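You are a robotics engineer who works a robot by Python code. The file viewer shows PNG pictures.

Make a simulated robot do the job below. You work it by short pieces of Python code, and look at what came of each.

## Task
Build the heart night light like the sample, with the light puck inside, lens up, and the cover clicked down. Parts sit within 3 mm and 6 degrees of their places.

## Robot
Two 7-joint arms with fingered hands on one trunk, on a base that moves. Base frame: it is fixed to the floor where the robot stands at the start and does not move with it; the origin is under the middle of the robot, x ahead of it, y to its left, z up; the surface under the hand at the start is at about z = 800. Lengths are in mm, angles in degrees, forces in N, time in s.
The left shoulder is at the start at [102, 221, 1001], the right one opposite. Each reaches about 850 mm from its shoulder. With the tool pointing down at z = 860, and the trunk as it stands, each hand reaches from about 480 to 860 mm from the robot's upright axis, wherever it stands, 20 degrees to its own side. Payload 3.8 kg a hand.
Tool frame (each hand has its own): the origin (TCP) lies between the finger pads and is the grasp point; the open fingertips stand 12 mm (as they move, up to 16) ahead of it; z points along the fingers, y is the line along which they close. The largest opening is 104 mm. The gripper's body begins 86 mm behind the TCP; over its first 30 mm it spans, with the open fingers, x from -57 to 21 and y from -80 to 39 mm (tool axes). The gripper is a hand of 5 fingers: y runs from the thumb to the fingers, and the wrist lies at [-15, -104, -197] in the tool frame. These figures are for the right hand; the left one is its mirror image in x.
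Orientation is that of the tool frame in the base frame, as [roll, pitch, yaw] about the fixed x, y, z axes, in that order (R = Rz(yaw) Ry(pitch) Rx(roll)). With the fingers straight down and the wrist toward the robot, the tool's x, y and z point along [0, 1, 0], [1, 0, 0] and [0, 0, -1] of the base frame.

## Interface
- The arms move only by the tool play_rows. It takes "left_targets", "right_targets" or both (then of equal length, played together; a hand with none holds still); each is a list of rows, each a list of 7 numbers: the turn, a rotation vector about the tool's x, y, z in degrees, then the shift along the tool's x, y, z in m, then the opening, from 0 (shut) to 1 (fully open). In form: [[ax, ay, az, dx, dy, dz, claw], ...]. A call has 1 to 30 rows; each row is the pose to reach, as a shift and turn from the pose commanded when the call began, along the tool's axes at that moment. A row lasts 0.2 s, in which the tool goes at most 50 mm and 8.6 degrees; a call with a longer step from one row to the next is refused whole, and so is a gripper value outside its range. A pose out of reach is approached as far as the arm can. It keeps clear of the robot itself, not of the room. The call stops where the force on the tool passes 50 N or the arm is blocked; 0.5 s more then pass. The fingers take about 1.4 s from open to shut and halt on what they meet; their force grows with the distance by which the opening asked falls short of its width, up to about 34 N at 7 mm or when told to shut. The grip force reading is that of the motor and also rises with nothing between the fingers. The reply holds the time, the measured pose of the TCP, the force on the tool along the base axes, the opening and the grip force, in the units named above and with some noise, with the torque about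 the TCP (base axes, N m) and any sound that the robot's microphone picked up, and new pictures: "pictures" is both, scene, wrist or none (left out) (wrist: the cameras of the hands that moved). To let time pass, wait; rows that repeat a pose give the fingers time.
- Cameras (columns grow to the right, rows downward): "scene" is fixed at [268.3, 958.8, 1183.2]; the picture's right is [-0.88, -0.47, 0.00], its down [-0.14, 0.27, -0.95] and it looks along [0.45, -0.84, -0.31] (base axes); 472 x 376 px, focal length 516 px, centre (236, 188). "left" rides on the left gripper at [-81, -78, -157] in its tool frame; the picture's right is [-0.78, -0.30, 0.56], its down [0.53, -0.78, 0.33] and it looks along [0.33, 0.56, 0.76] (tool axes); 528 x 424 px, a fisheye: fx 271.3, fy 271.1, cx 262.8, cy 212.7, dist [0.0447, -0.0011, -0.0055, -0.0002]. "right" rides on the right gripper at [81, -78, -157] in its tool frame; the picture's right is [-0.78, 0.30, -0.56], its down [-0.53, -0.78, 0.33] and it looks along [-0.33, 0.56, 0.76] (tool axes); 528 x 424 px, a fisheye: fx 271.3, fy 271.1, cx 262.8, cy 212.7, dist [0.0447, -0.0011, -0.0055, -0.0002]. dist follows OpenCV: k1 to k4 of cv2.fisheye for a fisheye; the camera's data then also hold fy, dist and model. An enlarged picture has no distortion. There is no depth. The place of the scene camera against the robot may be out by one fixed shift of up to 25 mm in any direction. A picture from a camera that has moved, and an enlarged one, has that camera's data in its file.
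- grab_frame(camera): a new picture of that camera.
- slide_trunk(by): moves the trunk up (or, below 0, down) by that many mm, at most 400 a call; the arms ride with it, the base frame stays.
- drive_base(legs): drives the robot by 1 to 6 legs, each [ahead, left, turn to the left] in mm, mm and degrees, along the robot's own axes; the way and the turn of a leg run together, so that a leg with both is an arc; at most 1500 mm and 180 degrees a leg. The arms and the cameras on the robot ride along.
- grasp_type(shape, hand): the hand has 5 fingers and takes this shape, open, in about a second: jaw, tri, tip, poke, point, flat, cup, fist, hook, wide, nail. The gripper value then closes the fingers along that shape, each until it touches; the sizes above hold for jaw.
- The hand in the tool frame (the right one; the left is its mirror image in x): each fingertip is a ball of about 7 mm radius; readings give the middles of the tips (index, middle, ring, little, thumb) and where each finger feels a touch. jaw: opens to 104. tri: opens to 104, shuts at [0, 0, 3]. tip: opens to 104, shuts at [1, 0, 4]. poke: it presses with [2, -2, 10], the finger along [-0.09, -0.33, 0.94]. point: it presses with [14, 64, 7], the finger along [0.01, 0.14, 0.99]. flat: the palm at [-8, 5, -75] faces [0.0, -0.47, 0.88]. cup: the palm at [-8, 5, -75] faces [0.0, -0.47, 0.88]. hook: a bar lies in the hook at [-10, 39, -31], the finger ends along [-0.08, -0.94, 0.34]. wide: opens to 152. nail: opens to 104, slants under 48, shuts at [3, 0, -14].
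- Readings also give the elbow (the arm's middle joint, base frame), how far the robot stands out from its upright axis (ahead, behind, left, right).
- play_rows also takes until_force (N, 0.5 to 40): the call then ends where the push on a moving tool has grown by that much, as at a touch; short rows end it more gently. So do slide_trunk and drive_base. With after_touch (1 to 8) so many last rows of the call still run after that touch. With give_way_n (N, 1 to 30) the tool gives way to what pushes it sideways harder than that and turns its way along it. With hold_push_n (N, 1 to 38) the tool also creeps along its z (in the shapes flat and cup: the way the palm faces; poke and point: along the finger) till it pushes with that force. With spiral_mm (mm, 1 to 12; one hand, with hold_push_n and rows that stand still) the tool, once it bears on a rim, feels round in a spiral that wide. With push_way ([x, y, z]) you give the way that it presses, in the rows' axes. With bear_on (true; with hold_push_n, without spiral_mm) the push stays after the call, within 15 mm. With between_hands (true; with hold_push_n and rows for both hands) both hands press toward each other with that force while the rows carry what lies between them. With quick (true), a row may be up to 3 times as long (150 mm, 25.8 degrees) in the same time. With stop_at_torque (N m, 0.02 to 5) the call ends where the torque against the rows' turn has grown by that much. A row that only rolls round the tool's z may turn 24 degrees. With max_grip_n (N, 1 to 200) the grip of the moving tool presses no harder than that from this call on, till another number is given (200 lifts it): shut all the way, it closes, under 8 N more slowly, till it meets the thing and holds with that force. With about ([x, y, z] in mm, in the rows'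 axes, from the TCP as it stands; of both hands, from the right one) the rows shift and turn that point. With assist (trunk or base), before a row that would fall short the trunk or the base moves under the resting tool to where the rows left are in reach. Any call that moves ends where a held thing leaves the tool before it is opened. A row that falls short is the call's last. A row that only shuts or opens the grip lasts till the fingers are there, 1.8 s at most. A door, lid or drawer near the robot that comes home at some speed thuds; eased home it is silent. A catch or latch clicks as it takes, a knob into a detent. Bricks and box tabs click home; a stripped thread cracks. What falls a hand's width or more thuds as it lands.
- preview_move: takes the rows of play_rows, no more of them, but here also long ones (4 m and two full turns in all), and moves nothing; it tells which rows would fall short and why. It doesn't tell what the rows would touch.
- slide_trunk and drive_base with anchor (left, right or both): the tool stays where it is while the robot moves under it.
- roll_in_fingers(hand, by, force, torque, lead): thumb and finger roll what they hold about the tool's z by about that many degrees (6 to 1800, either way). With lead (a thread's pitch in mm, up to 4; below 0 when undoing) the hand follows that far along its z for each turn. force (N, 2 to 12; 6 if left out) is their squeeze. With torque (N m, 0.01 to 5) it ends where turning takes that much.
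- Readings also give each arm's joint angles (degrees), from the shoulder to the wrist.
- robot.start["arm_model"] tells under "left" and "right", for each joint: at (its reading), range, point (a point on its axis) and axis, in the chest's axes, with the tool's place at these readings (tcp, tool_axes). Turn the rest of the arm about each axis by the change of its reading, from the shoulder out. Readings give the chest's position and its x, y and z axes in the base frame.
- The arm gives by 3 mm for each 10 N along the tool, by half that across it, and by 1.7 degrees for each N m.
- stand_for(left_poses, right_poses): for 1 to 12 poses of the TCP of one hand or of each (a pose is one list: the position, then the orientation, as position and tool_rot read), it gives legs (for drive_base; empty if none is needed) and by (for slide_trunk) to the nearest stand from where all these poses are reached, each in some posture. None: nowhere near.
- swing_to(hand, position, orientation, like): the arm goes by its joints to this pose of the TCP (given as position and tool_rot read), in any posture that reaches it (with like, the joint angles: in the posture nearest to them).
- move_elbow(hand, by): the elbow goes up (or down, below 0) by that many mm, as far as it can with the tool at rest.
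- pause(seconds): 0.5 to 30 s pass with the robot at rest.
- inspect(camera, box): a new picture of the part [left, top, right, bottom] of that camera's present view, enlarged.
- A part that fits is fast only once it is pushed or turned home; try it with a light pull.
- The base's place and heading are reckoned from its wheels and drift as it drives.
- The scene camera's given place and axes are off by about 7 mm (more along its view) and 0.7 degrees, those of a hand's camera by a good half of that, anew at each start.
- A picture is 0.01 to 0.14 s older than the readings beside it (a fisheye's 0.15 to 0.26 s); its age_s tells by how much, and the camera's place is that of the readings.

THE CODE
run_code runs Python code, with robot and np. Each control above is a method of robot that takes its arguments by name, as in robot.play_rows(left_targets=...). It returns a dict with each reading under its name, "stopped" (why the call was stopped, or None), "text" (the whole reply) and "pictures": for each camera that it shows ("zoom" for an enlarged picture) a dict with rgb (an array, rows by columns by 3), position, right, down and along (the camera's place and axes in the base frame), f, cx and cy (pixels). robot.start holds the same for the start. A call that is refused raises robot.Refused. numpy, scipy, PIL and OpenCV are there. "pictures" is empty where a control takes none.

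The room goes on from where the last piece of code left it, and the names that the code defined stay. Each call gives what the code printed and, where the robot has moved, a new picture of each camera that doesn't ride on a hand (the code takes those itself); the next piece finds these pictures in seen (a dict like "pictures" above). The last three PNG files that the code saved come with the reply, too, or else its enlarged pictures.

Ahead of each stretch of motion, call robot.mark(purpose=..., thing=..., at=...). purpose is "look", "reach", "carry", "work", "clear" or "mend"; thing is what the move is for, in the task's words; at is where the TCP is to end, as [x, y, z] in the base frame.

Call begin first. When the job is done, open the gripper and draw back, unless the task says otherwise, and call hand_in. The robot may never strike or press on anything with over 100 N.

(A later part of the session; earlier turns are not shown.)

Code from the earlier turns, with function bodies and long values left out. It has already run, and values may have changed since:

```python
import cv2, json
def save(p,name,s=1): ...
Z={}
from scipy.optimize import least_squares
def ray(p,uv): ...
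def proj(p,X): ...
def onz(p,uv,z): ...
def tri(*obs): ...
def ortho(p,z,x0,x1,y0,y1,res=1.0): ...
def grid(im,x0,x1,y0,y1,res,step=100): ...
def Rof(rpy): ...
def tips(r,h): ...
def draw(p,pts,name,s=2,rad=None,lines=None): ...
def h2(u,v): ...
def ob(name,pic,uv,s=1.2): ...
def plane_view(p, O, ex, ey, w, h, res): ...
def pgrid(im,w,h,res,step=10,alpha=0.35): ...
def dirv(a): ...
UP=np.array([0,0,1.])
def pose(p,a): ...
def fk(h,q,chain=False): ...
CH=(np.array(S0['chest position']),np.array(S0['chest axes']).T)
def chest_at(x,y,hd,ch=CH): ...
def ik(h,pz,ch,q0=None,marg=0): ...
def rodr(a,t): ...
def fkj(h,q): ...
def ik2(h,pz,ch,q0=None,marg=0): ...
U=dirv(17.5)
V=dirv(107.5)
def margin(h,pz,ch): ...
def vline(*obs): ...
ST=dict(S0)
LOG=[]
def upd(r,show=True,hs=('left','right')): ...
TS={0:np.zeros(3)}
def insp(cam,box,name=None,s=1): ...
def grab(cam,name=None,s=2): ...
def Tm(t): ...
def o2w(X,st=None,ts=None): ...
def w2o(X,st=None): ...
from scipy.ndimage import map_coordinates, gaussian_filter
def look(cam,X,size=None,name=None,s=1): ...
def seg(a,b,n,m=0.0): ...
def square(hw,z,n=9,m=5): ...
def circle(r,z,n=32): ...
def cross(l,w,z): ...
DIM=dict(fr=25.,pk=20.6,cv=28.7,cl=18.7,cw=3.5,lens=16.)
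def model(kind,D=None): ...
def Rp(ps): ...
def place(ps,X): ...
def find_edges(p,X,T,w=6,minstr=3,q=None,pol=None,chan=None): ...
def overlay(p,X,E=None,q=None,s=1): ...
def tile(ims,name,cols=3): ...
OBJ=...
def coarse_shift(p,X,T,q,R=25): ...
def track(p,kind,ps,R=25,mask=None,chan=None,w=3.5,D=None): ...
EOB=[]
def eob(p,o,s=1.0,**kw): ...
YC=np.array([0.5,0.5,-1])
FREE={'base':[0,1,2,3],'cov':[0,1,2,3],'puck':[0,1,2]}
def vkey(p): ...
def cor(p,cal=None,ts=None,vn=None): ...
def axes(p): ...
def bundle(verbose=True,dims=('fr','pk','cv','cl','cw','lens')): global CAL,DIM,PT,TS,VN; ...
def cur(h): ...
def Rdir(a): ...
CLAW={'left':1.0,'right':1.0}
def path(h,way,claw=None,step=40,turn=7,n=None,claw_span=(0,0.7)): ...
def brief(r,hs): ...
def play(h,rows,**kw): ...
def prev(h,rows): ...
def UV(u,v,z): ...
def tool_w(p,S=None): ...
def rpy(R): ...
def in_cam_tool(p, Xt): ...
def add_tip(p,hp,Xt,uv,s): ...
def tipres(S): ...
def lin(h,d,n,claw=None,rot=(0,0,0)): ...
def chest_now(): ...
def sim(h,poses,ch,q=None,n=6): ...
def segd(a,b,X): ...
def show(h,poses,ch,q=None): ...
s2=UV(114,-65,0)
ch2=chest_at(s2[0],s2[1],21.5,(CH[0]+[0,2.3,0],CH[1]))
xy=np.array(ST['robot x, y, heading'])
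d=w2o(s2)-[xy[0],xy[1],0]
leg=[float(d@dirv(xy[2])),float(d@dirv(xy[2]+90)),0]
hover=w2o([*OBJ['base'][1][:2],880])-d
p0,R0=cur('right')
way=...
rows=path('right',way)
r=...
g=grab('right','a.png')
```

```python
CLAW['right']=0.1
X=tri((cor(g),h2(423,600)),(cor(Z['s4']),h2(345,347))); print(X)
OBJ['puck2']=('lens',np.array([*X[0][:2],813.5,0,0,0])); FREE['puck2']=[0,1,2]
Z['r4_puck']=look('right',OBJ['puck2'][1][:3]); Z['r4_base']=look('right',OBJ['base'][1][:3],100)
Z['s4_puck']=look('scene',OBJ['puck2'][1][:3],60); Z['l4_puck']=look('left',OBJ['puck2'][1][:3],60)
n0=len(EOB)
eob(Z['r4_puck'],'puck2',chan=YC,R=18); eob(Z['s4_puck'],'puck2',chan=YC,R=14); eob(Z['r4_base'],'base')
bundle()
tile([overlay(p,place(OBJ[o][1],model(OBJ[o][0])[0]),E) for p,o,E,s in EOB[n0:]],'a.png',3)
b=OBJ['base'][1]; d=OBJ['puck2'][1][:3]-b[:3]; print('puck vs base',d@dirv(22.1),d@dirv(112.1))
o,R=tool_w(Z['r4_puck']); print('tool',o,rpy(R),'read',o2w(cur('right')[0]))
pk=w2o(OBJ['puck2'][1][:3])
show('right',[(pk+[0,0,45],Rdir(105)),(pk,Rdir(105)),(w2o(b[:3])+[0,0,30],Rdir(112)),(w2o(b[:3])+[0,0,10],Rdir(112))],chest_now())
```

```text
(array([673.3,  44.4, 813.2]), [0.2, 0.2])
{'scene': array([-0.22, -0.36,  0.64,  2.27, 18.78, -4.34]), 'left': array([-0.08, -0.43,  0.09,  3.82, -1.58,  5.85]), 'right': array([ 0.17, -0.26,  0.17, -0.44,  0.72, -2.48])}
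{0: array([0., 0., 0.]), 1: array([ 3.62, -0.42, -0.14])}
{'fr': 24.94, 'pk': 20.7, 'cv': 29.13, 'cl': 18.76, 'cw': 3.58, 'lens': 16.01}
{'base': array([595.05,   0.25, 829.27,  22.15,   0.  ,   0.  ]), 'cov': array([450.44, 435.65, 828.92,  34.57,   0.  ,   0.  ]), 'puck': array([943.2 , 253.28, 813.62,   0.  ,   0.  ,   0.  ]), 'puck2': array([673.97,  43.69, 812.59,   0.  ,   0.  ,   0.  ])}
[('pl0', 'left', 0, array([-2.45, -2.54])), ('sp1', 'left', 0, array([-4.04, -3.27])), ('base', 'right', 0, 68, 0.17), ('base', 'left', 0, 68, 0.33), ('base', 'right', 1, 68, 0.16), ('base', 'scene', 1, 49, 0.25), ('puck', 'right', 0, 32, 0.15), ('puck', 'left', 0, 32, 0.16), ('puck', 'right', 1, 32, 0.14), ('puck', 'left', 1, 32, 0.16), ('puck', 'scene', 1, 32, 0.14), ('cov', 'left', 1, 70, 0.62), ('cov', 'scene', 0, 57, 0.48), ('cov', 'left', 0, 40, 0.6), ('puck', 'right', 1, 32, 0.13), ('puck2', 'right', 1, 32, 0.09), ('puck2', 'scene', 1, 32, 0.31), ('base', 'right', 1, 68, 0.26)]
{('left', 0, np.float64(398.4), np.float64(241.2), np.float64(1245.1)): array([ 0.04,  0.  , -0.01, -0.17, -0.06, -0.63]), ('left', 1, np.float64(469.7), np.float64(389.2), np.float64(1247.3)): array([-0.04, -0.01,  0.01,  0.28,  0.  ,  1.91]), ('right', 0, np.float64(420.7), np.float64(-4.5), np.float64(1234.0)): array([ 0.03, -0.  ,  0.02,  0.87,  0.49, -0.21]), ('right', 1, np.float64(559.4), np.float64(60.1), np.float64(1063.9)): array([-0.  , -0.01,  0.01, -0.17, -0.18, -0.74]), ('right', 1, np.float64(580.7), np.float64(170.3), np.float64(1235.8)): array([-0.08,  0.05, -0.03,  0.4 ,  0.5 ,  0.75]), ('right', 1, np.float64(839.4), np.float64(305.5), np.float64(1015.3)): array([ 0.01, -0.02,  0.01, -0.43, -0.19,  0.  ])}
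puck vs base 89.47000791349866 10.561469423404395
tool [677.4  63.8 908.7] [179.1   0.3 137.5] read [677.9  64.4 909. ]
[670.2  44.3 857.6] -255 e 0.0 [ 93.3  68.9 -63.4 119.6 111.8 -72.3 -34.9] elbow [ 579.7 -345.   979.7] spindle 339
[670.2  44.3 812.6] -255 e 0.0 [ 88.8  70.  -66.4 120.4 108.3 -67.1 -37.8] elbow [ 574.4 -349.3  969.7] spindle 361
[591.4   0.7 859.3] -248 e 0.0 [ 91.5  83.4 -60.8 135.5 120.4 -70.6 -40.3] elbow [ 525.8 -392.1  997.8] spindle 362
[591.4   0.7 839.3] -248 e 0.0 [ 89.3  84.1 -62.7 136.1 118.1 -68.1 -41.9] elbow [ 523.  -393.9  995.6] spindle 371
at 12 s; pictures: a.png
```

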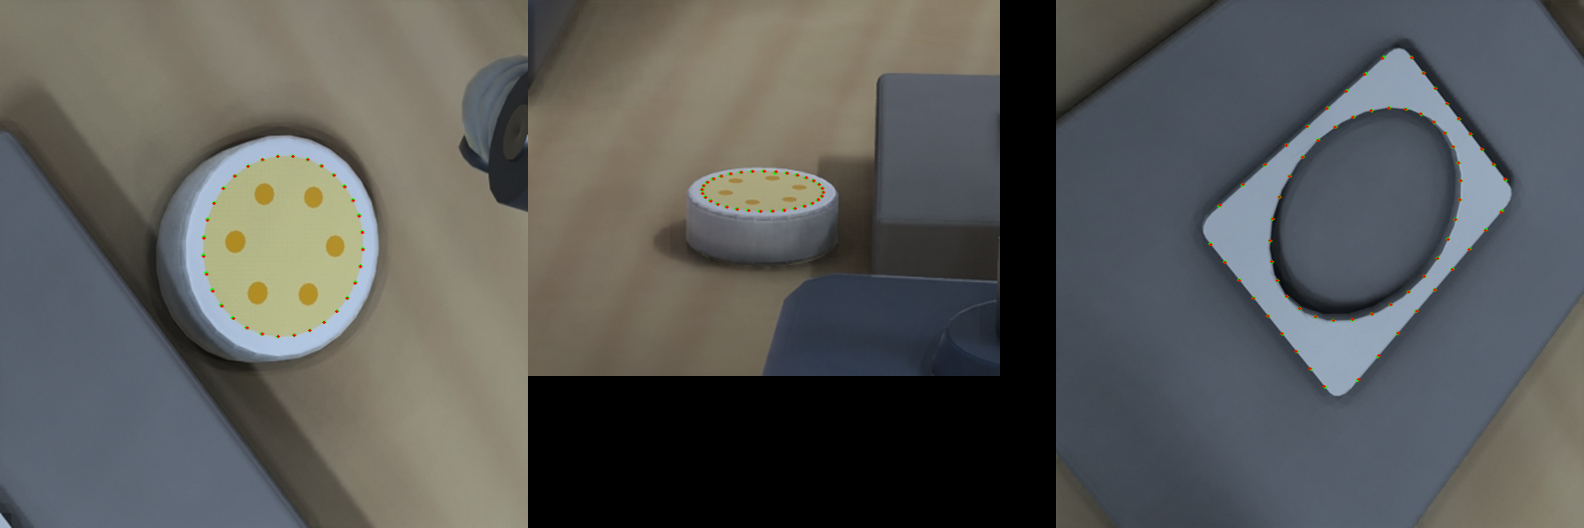

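```python
c=OBJ['puck2'][1][:3]
def circ(c,r,z): return [[c[0]+r*np.cos(a),c[1]+r*np.sin(a),z] for a in np.linspace(0,2*np.pi,61)]
def wire(p,lines,s=2,q=None,col=(255,0,0)):
    im=cv2.resize(np.asarray(p['rgb']).astype(np.uint8),None,fx=s,fy=s,interpolation=cv2.INTER_CUBIC)
    for L in lines:
        uv=(proj(q or cor(p),np.array(L))+0.5)*s-0.5
        cv2.polylines(im,[np.round(uv*16).astype(np.int32)],False,col,1,cv2.LINE_AA,4)
    return im
a=wire(Z['s4_puck'],[circ(c,20,c[2]-1.2),circ(c,20,c[2]-12.6)],4)[600:1150,580:1300]
b=wire(Z['r4_puck'],[circ(c,20,c[2]-1.2),circ(c,20,c[2]-12.6)],2)[230:780,250:800]
tile([a,b],'a.png')
save(Z['s4_puck'],'b.png',3)
```

```text
at 12 s; pictures: a.png, b.png
```

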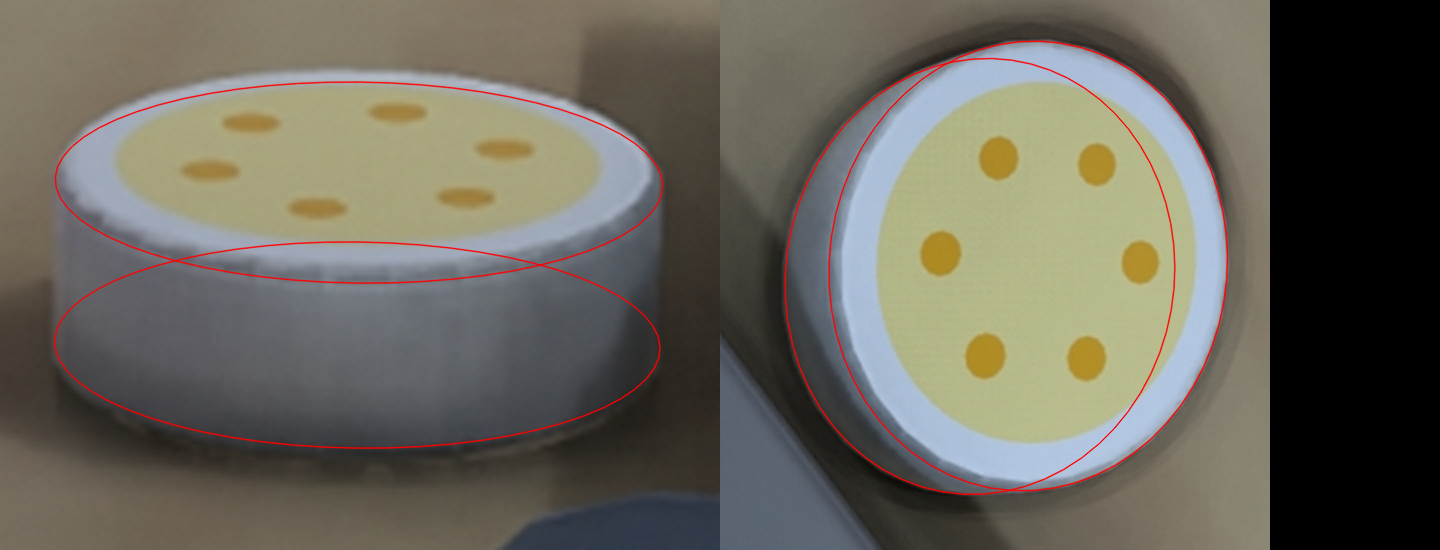

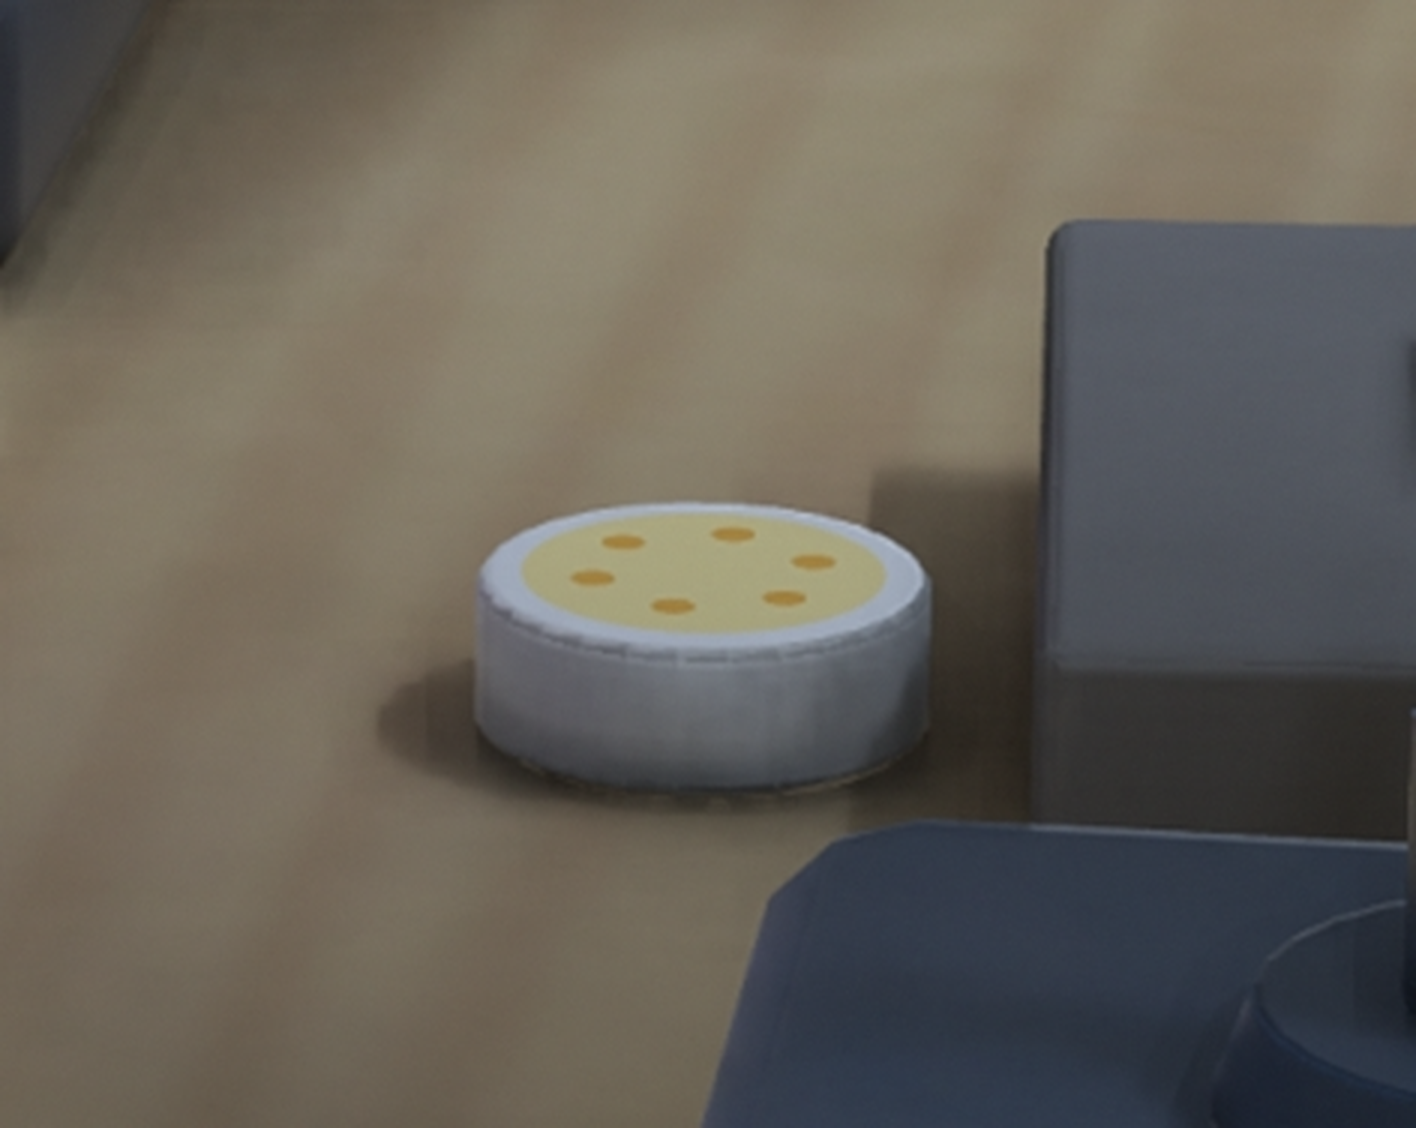

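```python
robot.mark(purpose='mend',thing='light puck',at=[float(pk[0]),float(pk[1]),811.])
rows=path('right',[(pk+[0,0,36],Rdir(108))],claw=0.53,turn=8)
prev('right',rows)
play('right',rows)
Z['r5_puck']=look('right',OBJ['puck2'][1][:3],110); Z['r5_base']=look('right',OBJ['base'][1][:3],130); Z['s5']=look('scene',OBJ['puck2'][1][:3]+[0,0,20],79)
n0=len(EOB)
eob(Z['r5_puck'],'puck2',chan=YC,R=18); eob(Z['r5_base'],'base')
bundle(False)
hp=Z['r5_puck']; o,R=tool_w(hp); print('tool',o,rpy(R),'read',o2w(cur('right')[0]),'puck in tool',(OBJ['puck2'][1][:3]-o)@R, OBJ['puck2'])
tile([overlay(p,place(OBJ[o][1],model(OBJ[o][0])[0]),E) for p,o,E,s in EOB[n0:]],'a.png',3)
tile([overlay(Z['s5'],in_cam_tool(hp,ST['right_fingertips']),s=2)],'b.png')
```

```text
10 rows; every row is in reach
right fingertips at the last pose, as now bent (base frame): [[657.0, 52.0, 845.0], [675.0, 55.0, 845.0], [696.0, 44.0, 904.0], [707.0, 45.0, 911.0], [673.0, 33.0, 846.0]]
t 14.8 stopped None
  right {'position': [670.7, 42.9, 849.6], 'tool_rot': [179.7, 0.0, -162.2], 'contact_force': [0.1, -0.7, -0.3], 'wrist_torque': [-0.02, -0.03, 0.01], 'width': 52.2, 'grasp_force': 0.0, 'shape': 'tri', 'fingertips': [[9.6, 34.1, 2.7], [-8.7, 34.0, 4.2], [-25.8, -7.4, -54.8], [-35.3, -8.5, -61.7], [-0.2, -35.5, 3.1]], 'joint angles': [90.8, 68.3, -62.7, 118.8, 111.9, -72.5, -38.5], 'elbow': [580.8, -343.6, 977.2]}
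  {"right joints allow a turn about the tool's z of": [210.0, -150.0]}
tool [674.3  42.1 847.8] [ 179.6    0.2 -162.4] read [674.2  42.  849.6] puck in tool [-0.1  1.6 35.2] ('lens', array([673.9,  44. , 812.6,   0. ,   0. ,   0. ]))
at 15 s; pictures: scene, a.png, b.png
```

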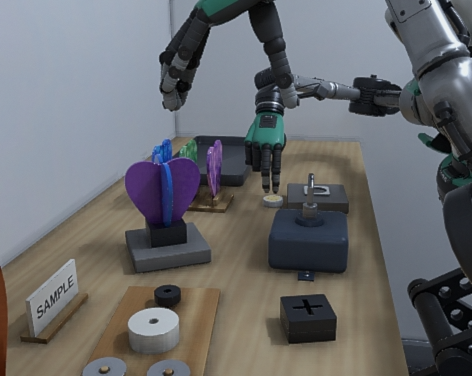

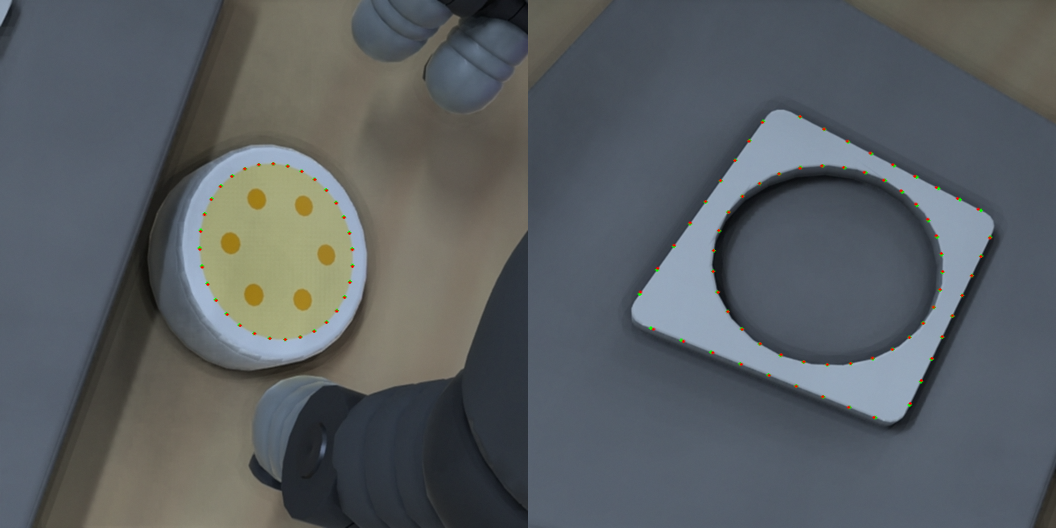

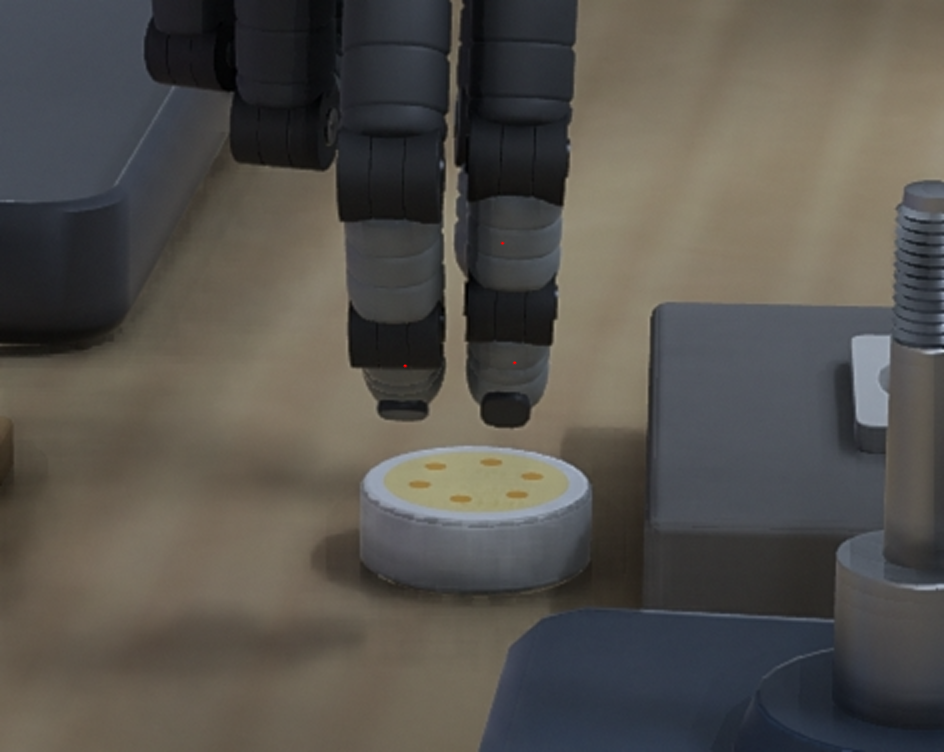

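```python
rows=lin('right',[-0.1,2.4,37.0],4,claw=0.48)
rows+=[rows[-1][:6]+[0.0]]
play('right',rows,max_grip_n=9)
Z['r6']=look('right',OBJ['puck2'][1][:3],120); Z['s6']=look('scene',OBJ['puck2'][1][:3],60)
def dots(p,q=None):
    rgb=np.asarray(p['rgb']).astype(float); s=gaussian_filter(rgb,(1,1,0))
    m=((s[...,0]-s[...,2])>85)&((s[...,0]-s[...,1])>12)
    n,lab,st,cen=cv2.connectedComponentsWithStats(m.astype(np.uint8))
    return cen[1:][st[1:,4]>20]
def fit_in(pics,kind,ps0,free=(0,1,2,4,5),prior=None,R=20,**kw):
    ps=np.array(ps0,float); X,T=model(kind)
    for it in range(2):
        Es=[track(p,kind,ps,R=R if it==0 else 0,**kw) for p in pics]; qs=[cor(p) for p in pics]
        def f(x):
            a=ps.copy(); a[list(free)]=x
            r=[((proj(q,place(a,X[E[0]]))-E[1])*E[2]).sum(1) for q,E in zip(qs,Es)]
            if prior is not None: r.append((a-np.array(ps0))/np.array(prior))
            return np.concatenate(r)
        s=least_squares(f,ps[list(free)],loss='soft_l1',f_scale=0.5); ps[list(free)]=s.x
    return ps,Es,float(np.sqrt((s.fun**2).mean()))
def in_tool(p,ps):
    o,R=tool_w(p); return (ps[:3]-o)@R,np.degrees(R.T@(Rp(ps)@-UP))[:2]
ps,Es,e=fit_in([Z['r6']],'lens',OBJ['puck2'][1],free=(0,1,2),chan=YC)
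print(ps,e,in_tool(Z['r6'],ps),tool_w(Z['r6'])[0]); D6=dots(Z['r6']); print(D6)
tile([overlay(Z['r6'],place(ps,model('lens')[0]),Es[0]),wire(Z['s6'],[],2)],'a.png')
```

```text
t 16.9 stopped None
  right {'position': [670.7, 45.4, 812.7], 'tool_rot': [179.9, 0.2, -162.3], 'contact_force': [0.8, -0.6, 2.4], 'wrist_torque': [-0.08, 0.0, -0.01], 'width': 31.2, 'grasp_force': 3.4, 'shape': 'tri', 'fingertips': [[8.9, 20.6, 4.6], [-7.6, 21.3, 4.3], [-25.8, -7.4, -54.8], [-35.3, -8.5, -61.7], [-0.5, -28.8, 4.3]], 'touch': [[7.9, 18.2, 7.4], [-6.4, 16.6, 3.7], None, None, [1.8, -27.1, 8.4]], 'joint angles': [86.7, 68.5, -64.5, 119.4, 108.6, -68.7, -40.3], 'elbow': [577.4, -344.8, 966.8]}
  {"right joints allow a turn about the tool's z of": [180.0, -150.0]}
[674.1  46.1 814.3   0.    0.    0. ] 0.07255367625782341 (array([ 0.3, -0.8, -2.2]), array([ 0.2, -0.2])) [674.2  47.  812.1]
[[254.2 188.2]
 [302.2 196.4]
 [229.1 234.9]
 [326.7 248.5]
 [254.8 290.5]
 [304.5 296. ]]
at 17 s; pictures: scene, a.png
```

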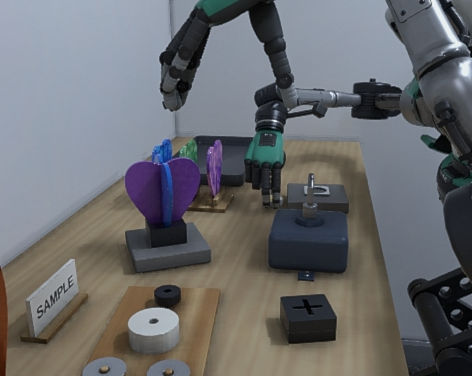

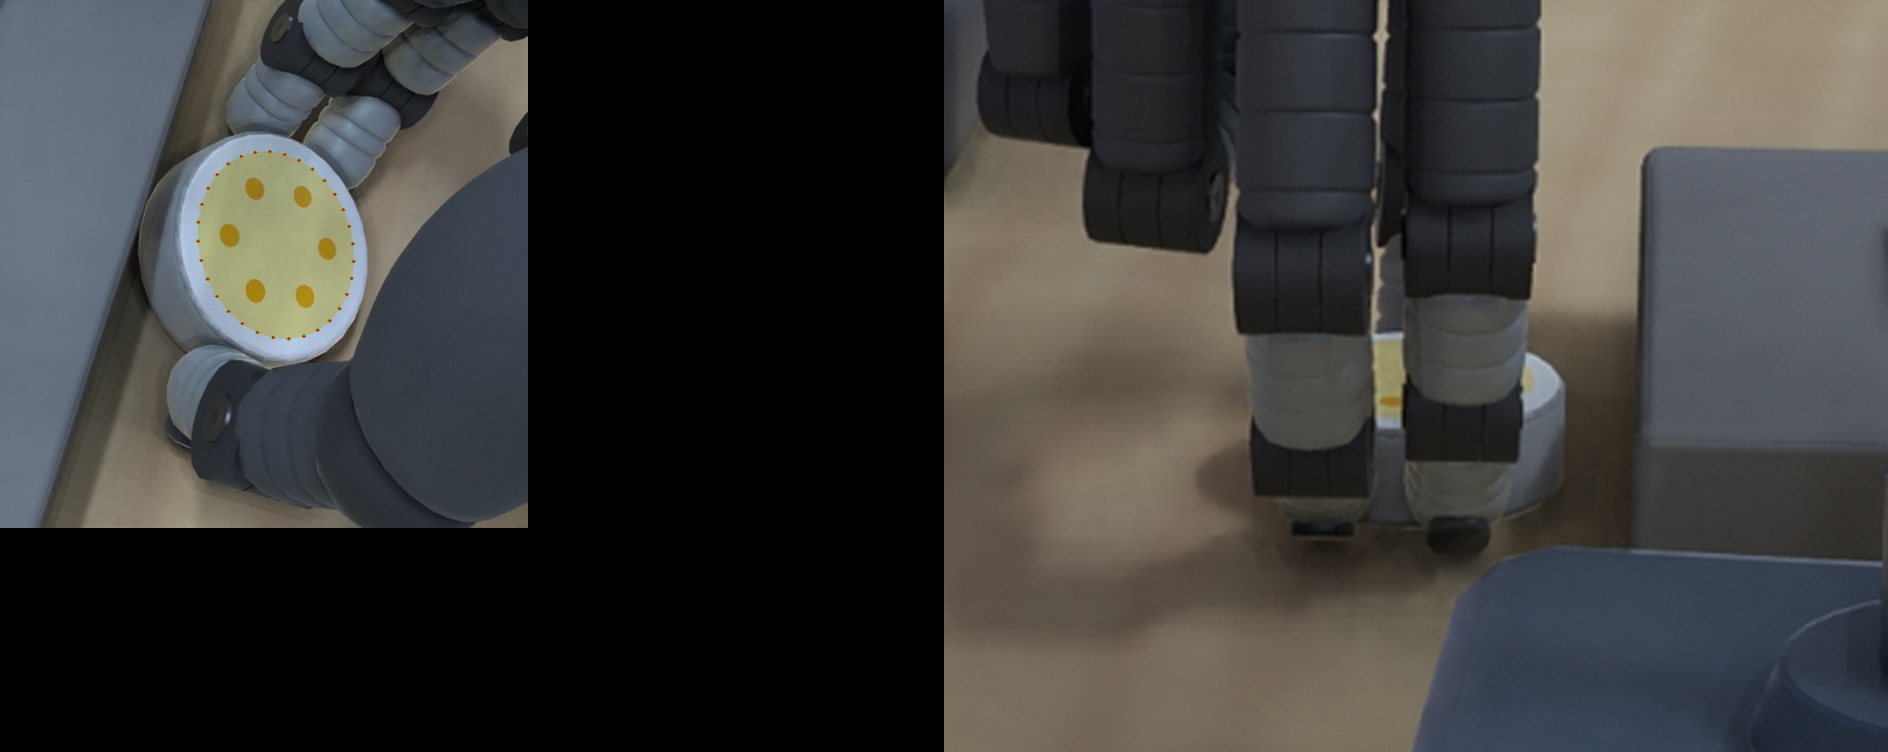

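```python
def tool_circ(p,c,r):
    q=cor(p); X=in_cam_tool(p,c); d=X-q['position']; d/=np.linalg.norm(d); a=np.cross(d,UP); a/=np.linalg.norm(a); b=np.cross(d,a)
    return [X+r*(a*np.cos(t)+b*np.sin(t)) for t in np.linspace(0,2*np.pi,40)]
f3=[l for l in LOG if l.get('t')==8.9][0]['right_fingertips']
tile([wire(Z['r3_puck'],[tool_circ(Z['r3_puck'],c,7) for c in np.array(f3)[[0,1,4]]],2)[100:1000,200:900],wire(Z['r6'],[tool_circ(Z['r6'],c,7) for c in np.array(ST['right_fingertips'])[[0,1,4]]],2)[100:1000,200:900]],'a.png')
ps3,_,e=fit_in([Z['r3_puck']],'lens',OBJ['puck'][1],free=(0,1,2),chan=YC); print(in_tool(Z['r3_puck'],ps3),e)
```

```text
(array([ 0.2, -0.4, -0.5]), array([0.1, 0.2])) 0.046956810672933655
at 17 s; pictures: a.png
```

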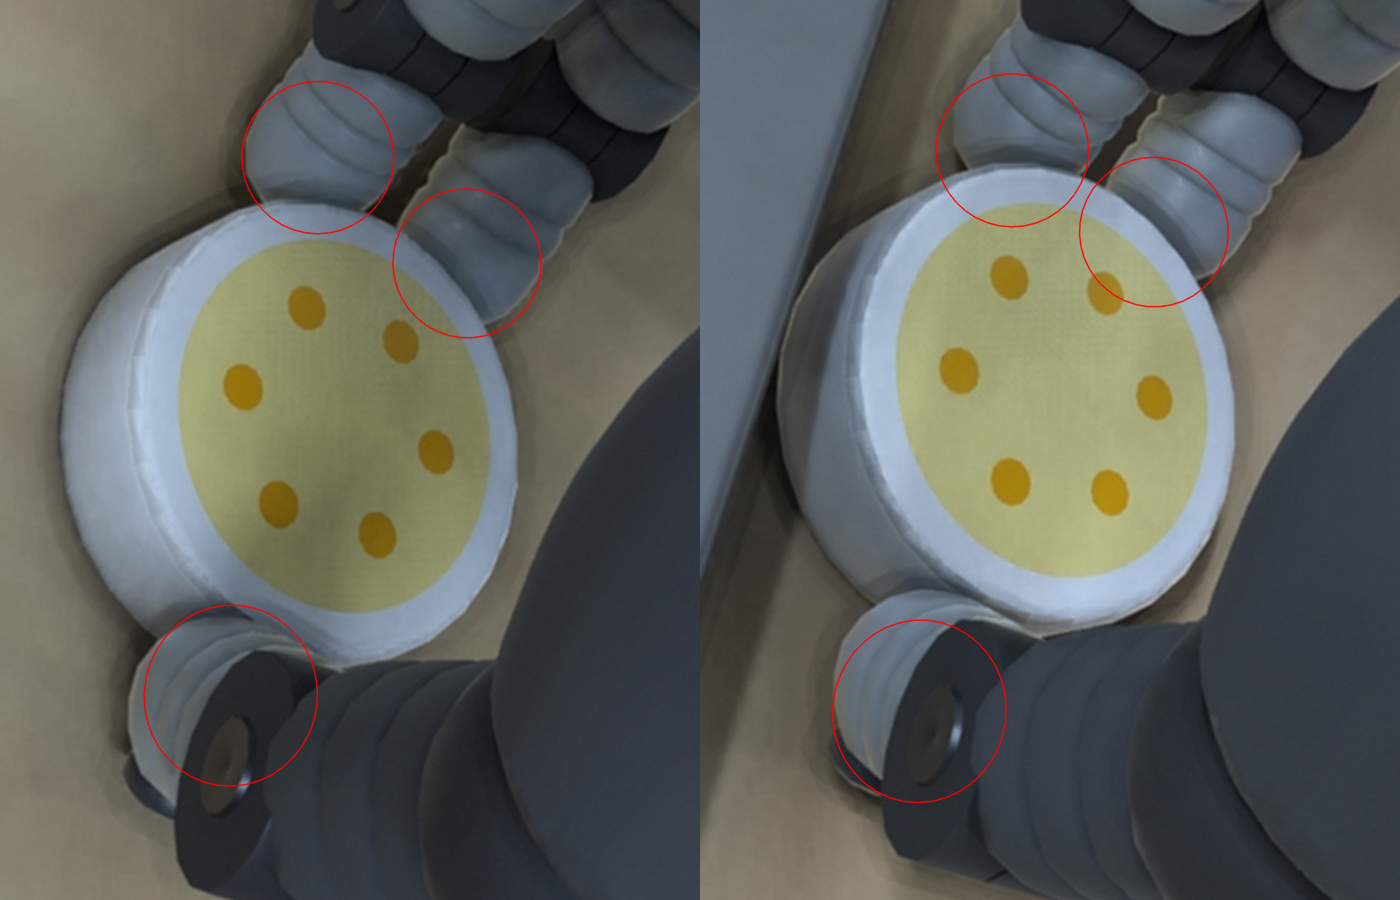

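```python
rows=[[0,0,0,0,0,-0.0009,0.0]]*3
r=play('right',rows,max_grip_n=9)
Z['r7']=look('right',OBJ['puck2'][1][:3],120)
ps,Es,e=fit_in([Z['r7']],'lens',ps,free=(0,1,2),chan=YC)
print(ps,e,in_tool(Z['r7'],ps),tool_w(Z['r7'])[0])
ps_,Es,e=fit_in([Z['r7']],'lens',ps,chan=YC,prior=[5,5,5,1,10,10]); print(ps_,e,in_tool(Z['r7'],ps_))
tile([overlay(Z['r7'],place(ps,model('lens')[0]),Es[0],s=2)],'a.png')
```

```text
t 18.1 stopped None
  right {'position': [670.8, 45.5, 813.0], 'tool_rot': [179.7, 0.1, -162.3], 'contact_force': [0.1, -0.5, 0.5], 'mean force': [0.06, 0.12, -0.23], 'wrist_torque': [0.0, 0.01, 0.0], 'width': 29.4, 'grasp_force': 8.9, 'shape': 'tri', 'fingertips': [[8.8, 20.6, 4.0], [-7.6, 21.3, 4.3], [-24.8, -6.7, -63.1], [-36.1, -6.8, -68.5], [-0.8, -27.5, 3.1]], 'touch': [[6.2, 16.1, 3.8], [-5.8, 16.1, 4.5], None, None, [0.2, -22.5, 2.5]], 'joint angles': [86.7, 68.6, -64.5, 119.3, 108.7, -68.6, -40.4], 'elbow': [577.2, -345.7, 967.0]}
  {"right joints allow a turn about the tool's z of": [180.0, -150.0]}
[672.   44.4 814.3   0.    0.    0. ] 0.33426535750203573 (array([ 0.3, -1. , -2. ]), array([ 0.1, -0.3])) [671.9  45.5 812.3]
[672.   44.4 814.3   0.   -0.3  -0.8] 0.028198836744900074 (array([ 0.2, -1. , -2. ]), array([-0.5, -0.9]))
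at 18 s; pictures: scene, a.png
```

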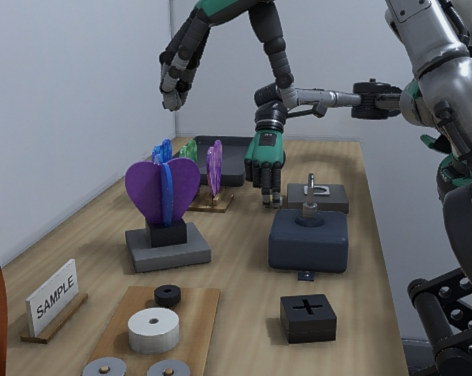

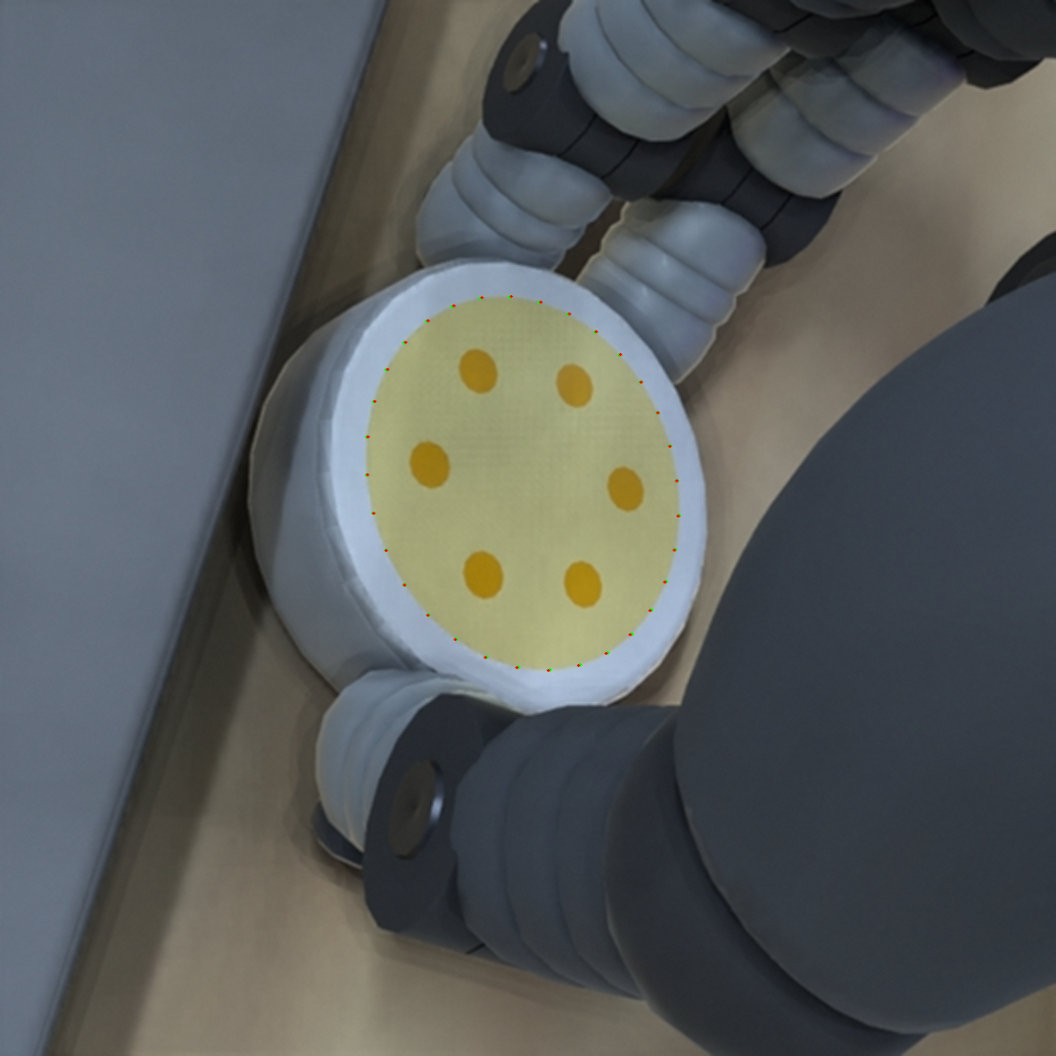

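```python
PK_T=in_tool(Z['r7'],ps_)
p0,R0=cur('right'); d=OBJ['base'][1][:3]-OBJ['puck2'][1][:3]; d[2]=0; d-=dirv(108)*1.0
robot.mark(purpose='carry',thing='light puck',at=[float(v) for v in p0+d+[0,0,30]])
rows=path('right',[(p0+[0,0,26],None),(p0+0.25*d+[0,0,42],None),(p0+0.8*d+[0,0,42],Rdir(111)),(p0+d+[0,0,35.5],Rdir(112))],step=22)
print(len(rows)); r=play('right',rows)
def held(p,Xt):
    o,R=tool_w(p); return o+R@np.array(Xt)
Z['r8']=look('right',OBJ['base'][1][:3]+[0,0,8],140)
hp=Z['r8']
ps,Es,e=fit_in([hp],'lens',[*held(hp,PK_T[0]),0,0,0],chan=YC,prior=[5,5,5,1,10,10]); print(ps,e,in_tool(hp,ps))
tile([overlay(hp,np.vstack([place(ps,model('lens')[0]),place(OBJ['base'][1],model('frame')[0])]),Es[0],s=2)],'a.png')
Z['s8']=look('scene',OBJ['base'][1][:3]+[0,0,8],60,'b.png',2)
```

```text
8
t 20.2 stopped None
  right {'position': [589.9, 1.2, 849.8], 'tool_rot': [-179.8, -0.2, -157.8], 'contact_force': [-0.4, 0.5, 0.1], 'wrist_torque': [0.04, 0.01, -0.01], 'width': 29.4, 'grasp_force': 9.1, 'shape': 'tri', 'fingertips': [[9.7, 20.5, 4.1], [-7.6, 21.3, 4.3], [-25.1, -4.4, -65.9], [-36.2, -3.7, -72.2], [-0.8, -27.5, 3.1]], 'touch': [[6.5, 15.9, 3.4], [-5.7, 15.6, 4.1], None, None, [-0.4, -21.4, 2.3]], 'joint angles': [90.4, 83.3, -61.5, 135.9, 119.0, -69.7, -40.4], 'elbow': [530.2, -394.6, 994.4]}
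  {"right joints allow a turn about the tool's z of": [20.0, -170.0]}
[593.9   0.9 849.8   0.   -0.8  -0.6] 0.03755099107605013 (array([ 0.3, -1. , -2. ]), array([-0.4, -0.9]))
at 20 s; pictures: scene, a.png, b.png
```

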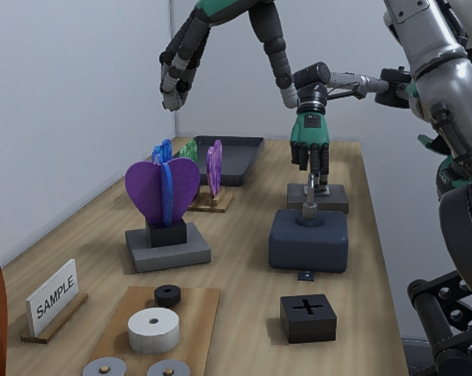

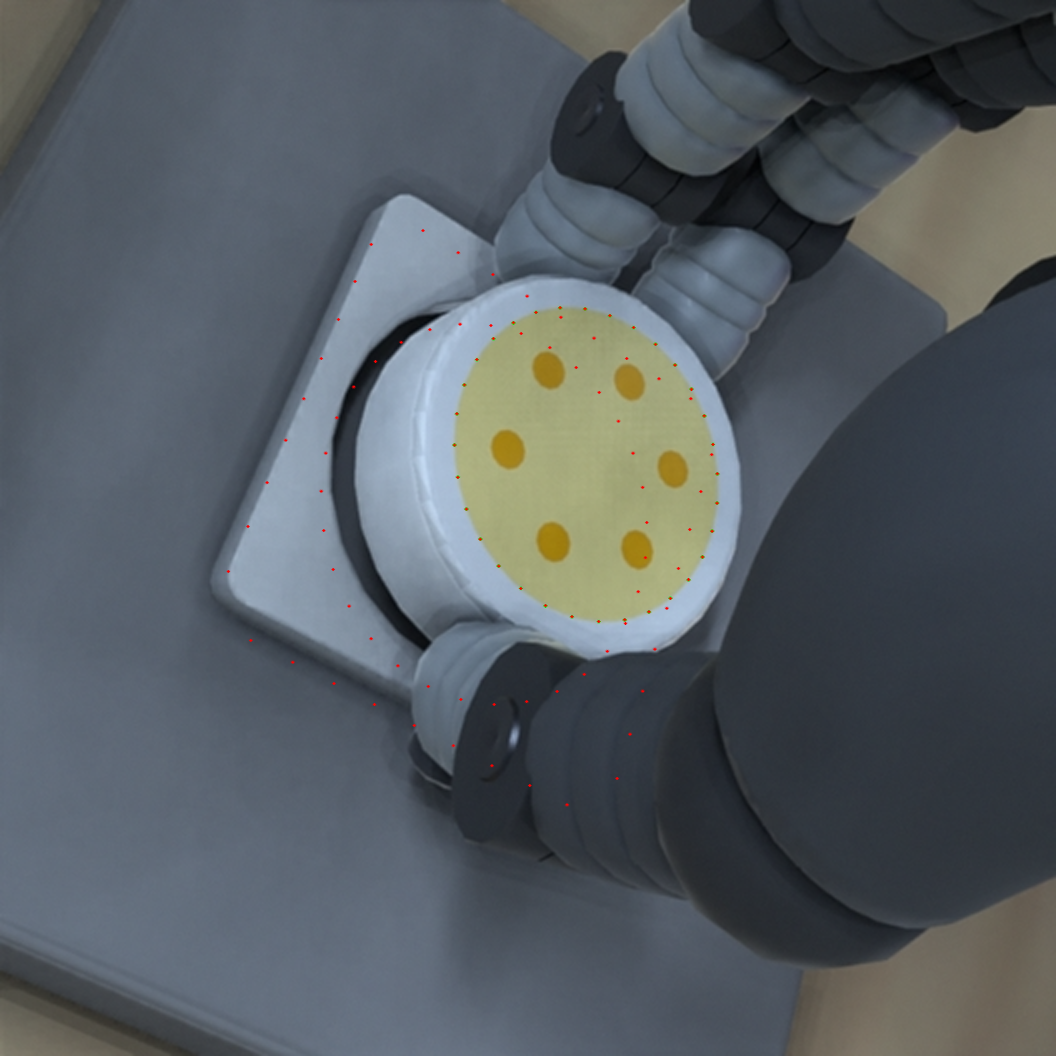

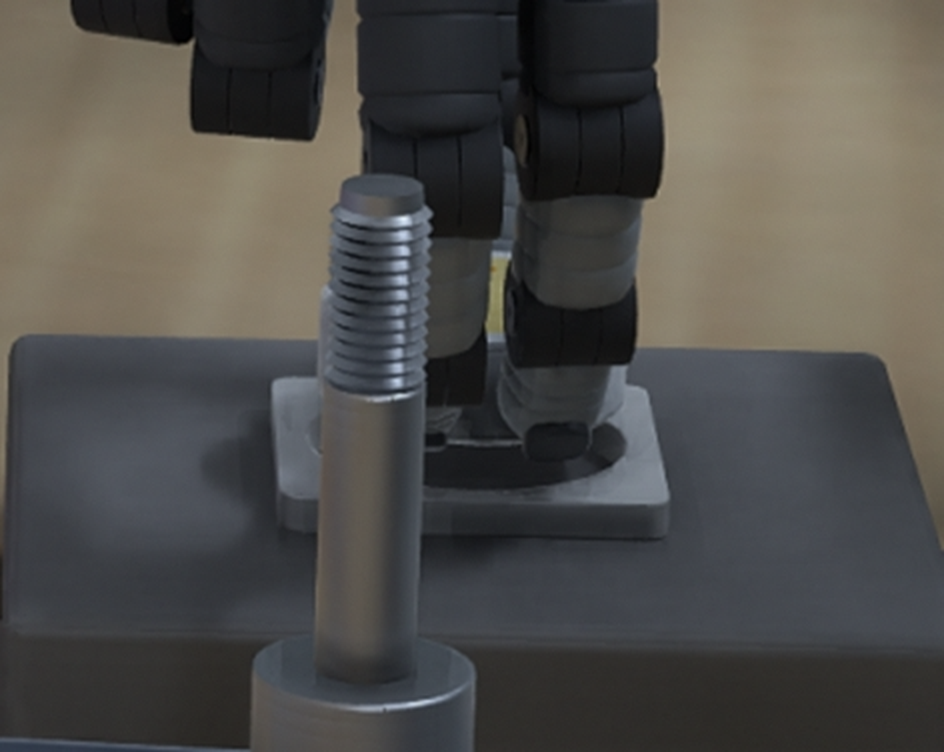

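```python
_model0=model
def model(kind,D=None):
    D=D or DIM
    if kind=='frameD': m=square(D['fr'],0,21,4.5)+circle(D['pk'],0,72)
    else: return _model0(kind,D)
    return np.array([a for a,b in m]),np.array([b for a,b in m])
def inpoly(poly,s=2):
    c=(np.array(poly,np.float32)/s).reshape(-1,1,2)
    return lambda U_:np.array([cv2.pointPolygonTest(c,(float(u[0]),float(u[1])),False)>0 for u in U_])
def fit2(items,kind,ps0,free,prior=None,ws=(10,5,3),fs=0.4,chan=None):
    """items: (picture, mask function or None[, camera])"""
    ps=np.array(ps0,float); X,T=model(kind); free=list(free)
    for w in ws:
        Es=[];qs=[]
        for it in items:
            p,m=it[:2]; q=it[2] if len(it)>2 else cor(p); Xw=place(ps,X)
            idx=np.arange(len(X)) if m is None else np.nonzero(m(proj(q,Xw)))[0]
            E=find_edges(p,Xw[idx],(T@Rp(ps).T)[idx],w=w,q=q,chan=chan,minstr=2); Es.append((idx[E[0]],E[1],E[2])); qs.append(q)
        def f(x):
            a=ps.copy(); a[free]=x
            r=[((proj(q,place(a,X[E[0]]))-E[1])*E[2]).sum(1) for q,E in zip(qs,Es)]
            if prior is not None: r.append((a-np.array(ps0))/np.array(prior))
            return np.concatenate(r)
        s=least_squares(f,ps[free],loss='cauchy',f_scale=fs*w/3); ps[free]=s.x
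    sd=np.sqrt(np.diag(np.linalg.pinv(s.jac.T@s.jac)))*0.4
    return ps,Es,(round(float(np.median(np.abs(s.fun))),2),np.round(sd,2).tolist())
b0=OBJ['base'][1].copy(); b0[:3]+=dirv(112)*3.3
m=inpoly([(170,600),(400,160),(480,215),(470,270),(380,340),(345,450),(360,560),(410,630),(400,720)])
pb,Eb,e=fit2([(hp,m)],'frameD',b0,(0,1,2,3),ws=(8,4,3))
with np.printoptions(precision=2):
    print(pb,e); o,R=tool_w(hp)
    bottom=ps[:3]-Rp(ps)@UP*13.8
    print('pocket - puck bottom, tool axes',(pb[:3]-bottom)@R,' world',pb[:3]-bottom)
    pb2,_,e=fit2([(hp,m)],'frameD',pb,(0,1,2),ws=(3,)); print(pb2,e)
    b1=pb.copy(); b1[3]=22.15; pb2,_,e=fit2([(hp,m)],'frameD',b1,(0,1,2),ws=(3,)); print(pb2,e,(pb2[:3]-bottom)@R)
tile([overlay(hp,place(pb,model('frameD')[0]),Eb[0],s=2)],'a.png')
pw=OBJ['base'][1][:3]+(ps[:3]-pb[:3])
Z['l8']=look('left',pw,50)
tile([wire(Z['s8'],[circ(pw,20,pw[2]-1),circ(pw,20,pw[2]-12.8),circ(OBJ['base'][1],20.7,OBJ['base'][1][2])],2),wire(Z['l8'],[],2)],'b.png')
```

```text
[593.66   2.76 830.06  22.18   0.     0.  ] (0.15, [0.05, 0.13, 0.26, 0.09])
pocket - puck bottom, tool axes [-0.45  2.06  5.94]  world [-0.37  2.07 -5.94]
[593.66   2.76 830.06  22.18   0.     0.  ] (0.15, [0.05, 0.13, 0.26])
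[593.67   2.76 830.06  22.15   0.     0.  ] (0.14, [0.05, 0.13, 0.26]) [-0.45  2.06  5.94]
at 20 s; pictures: a.png
```

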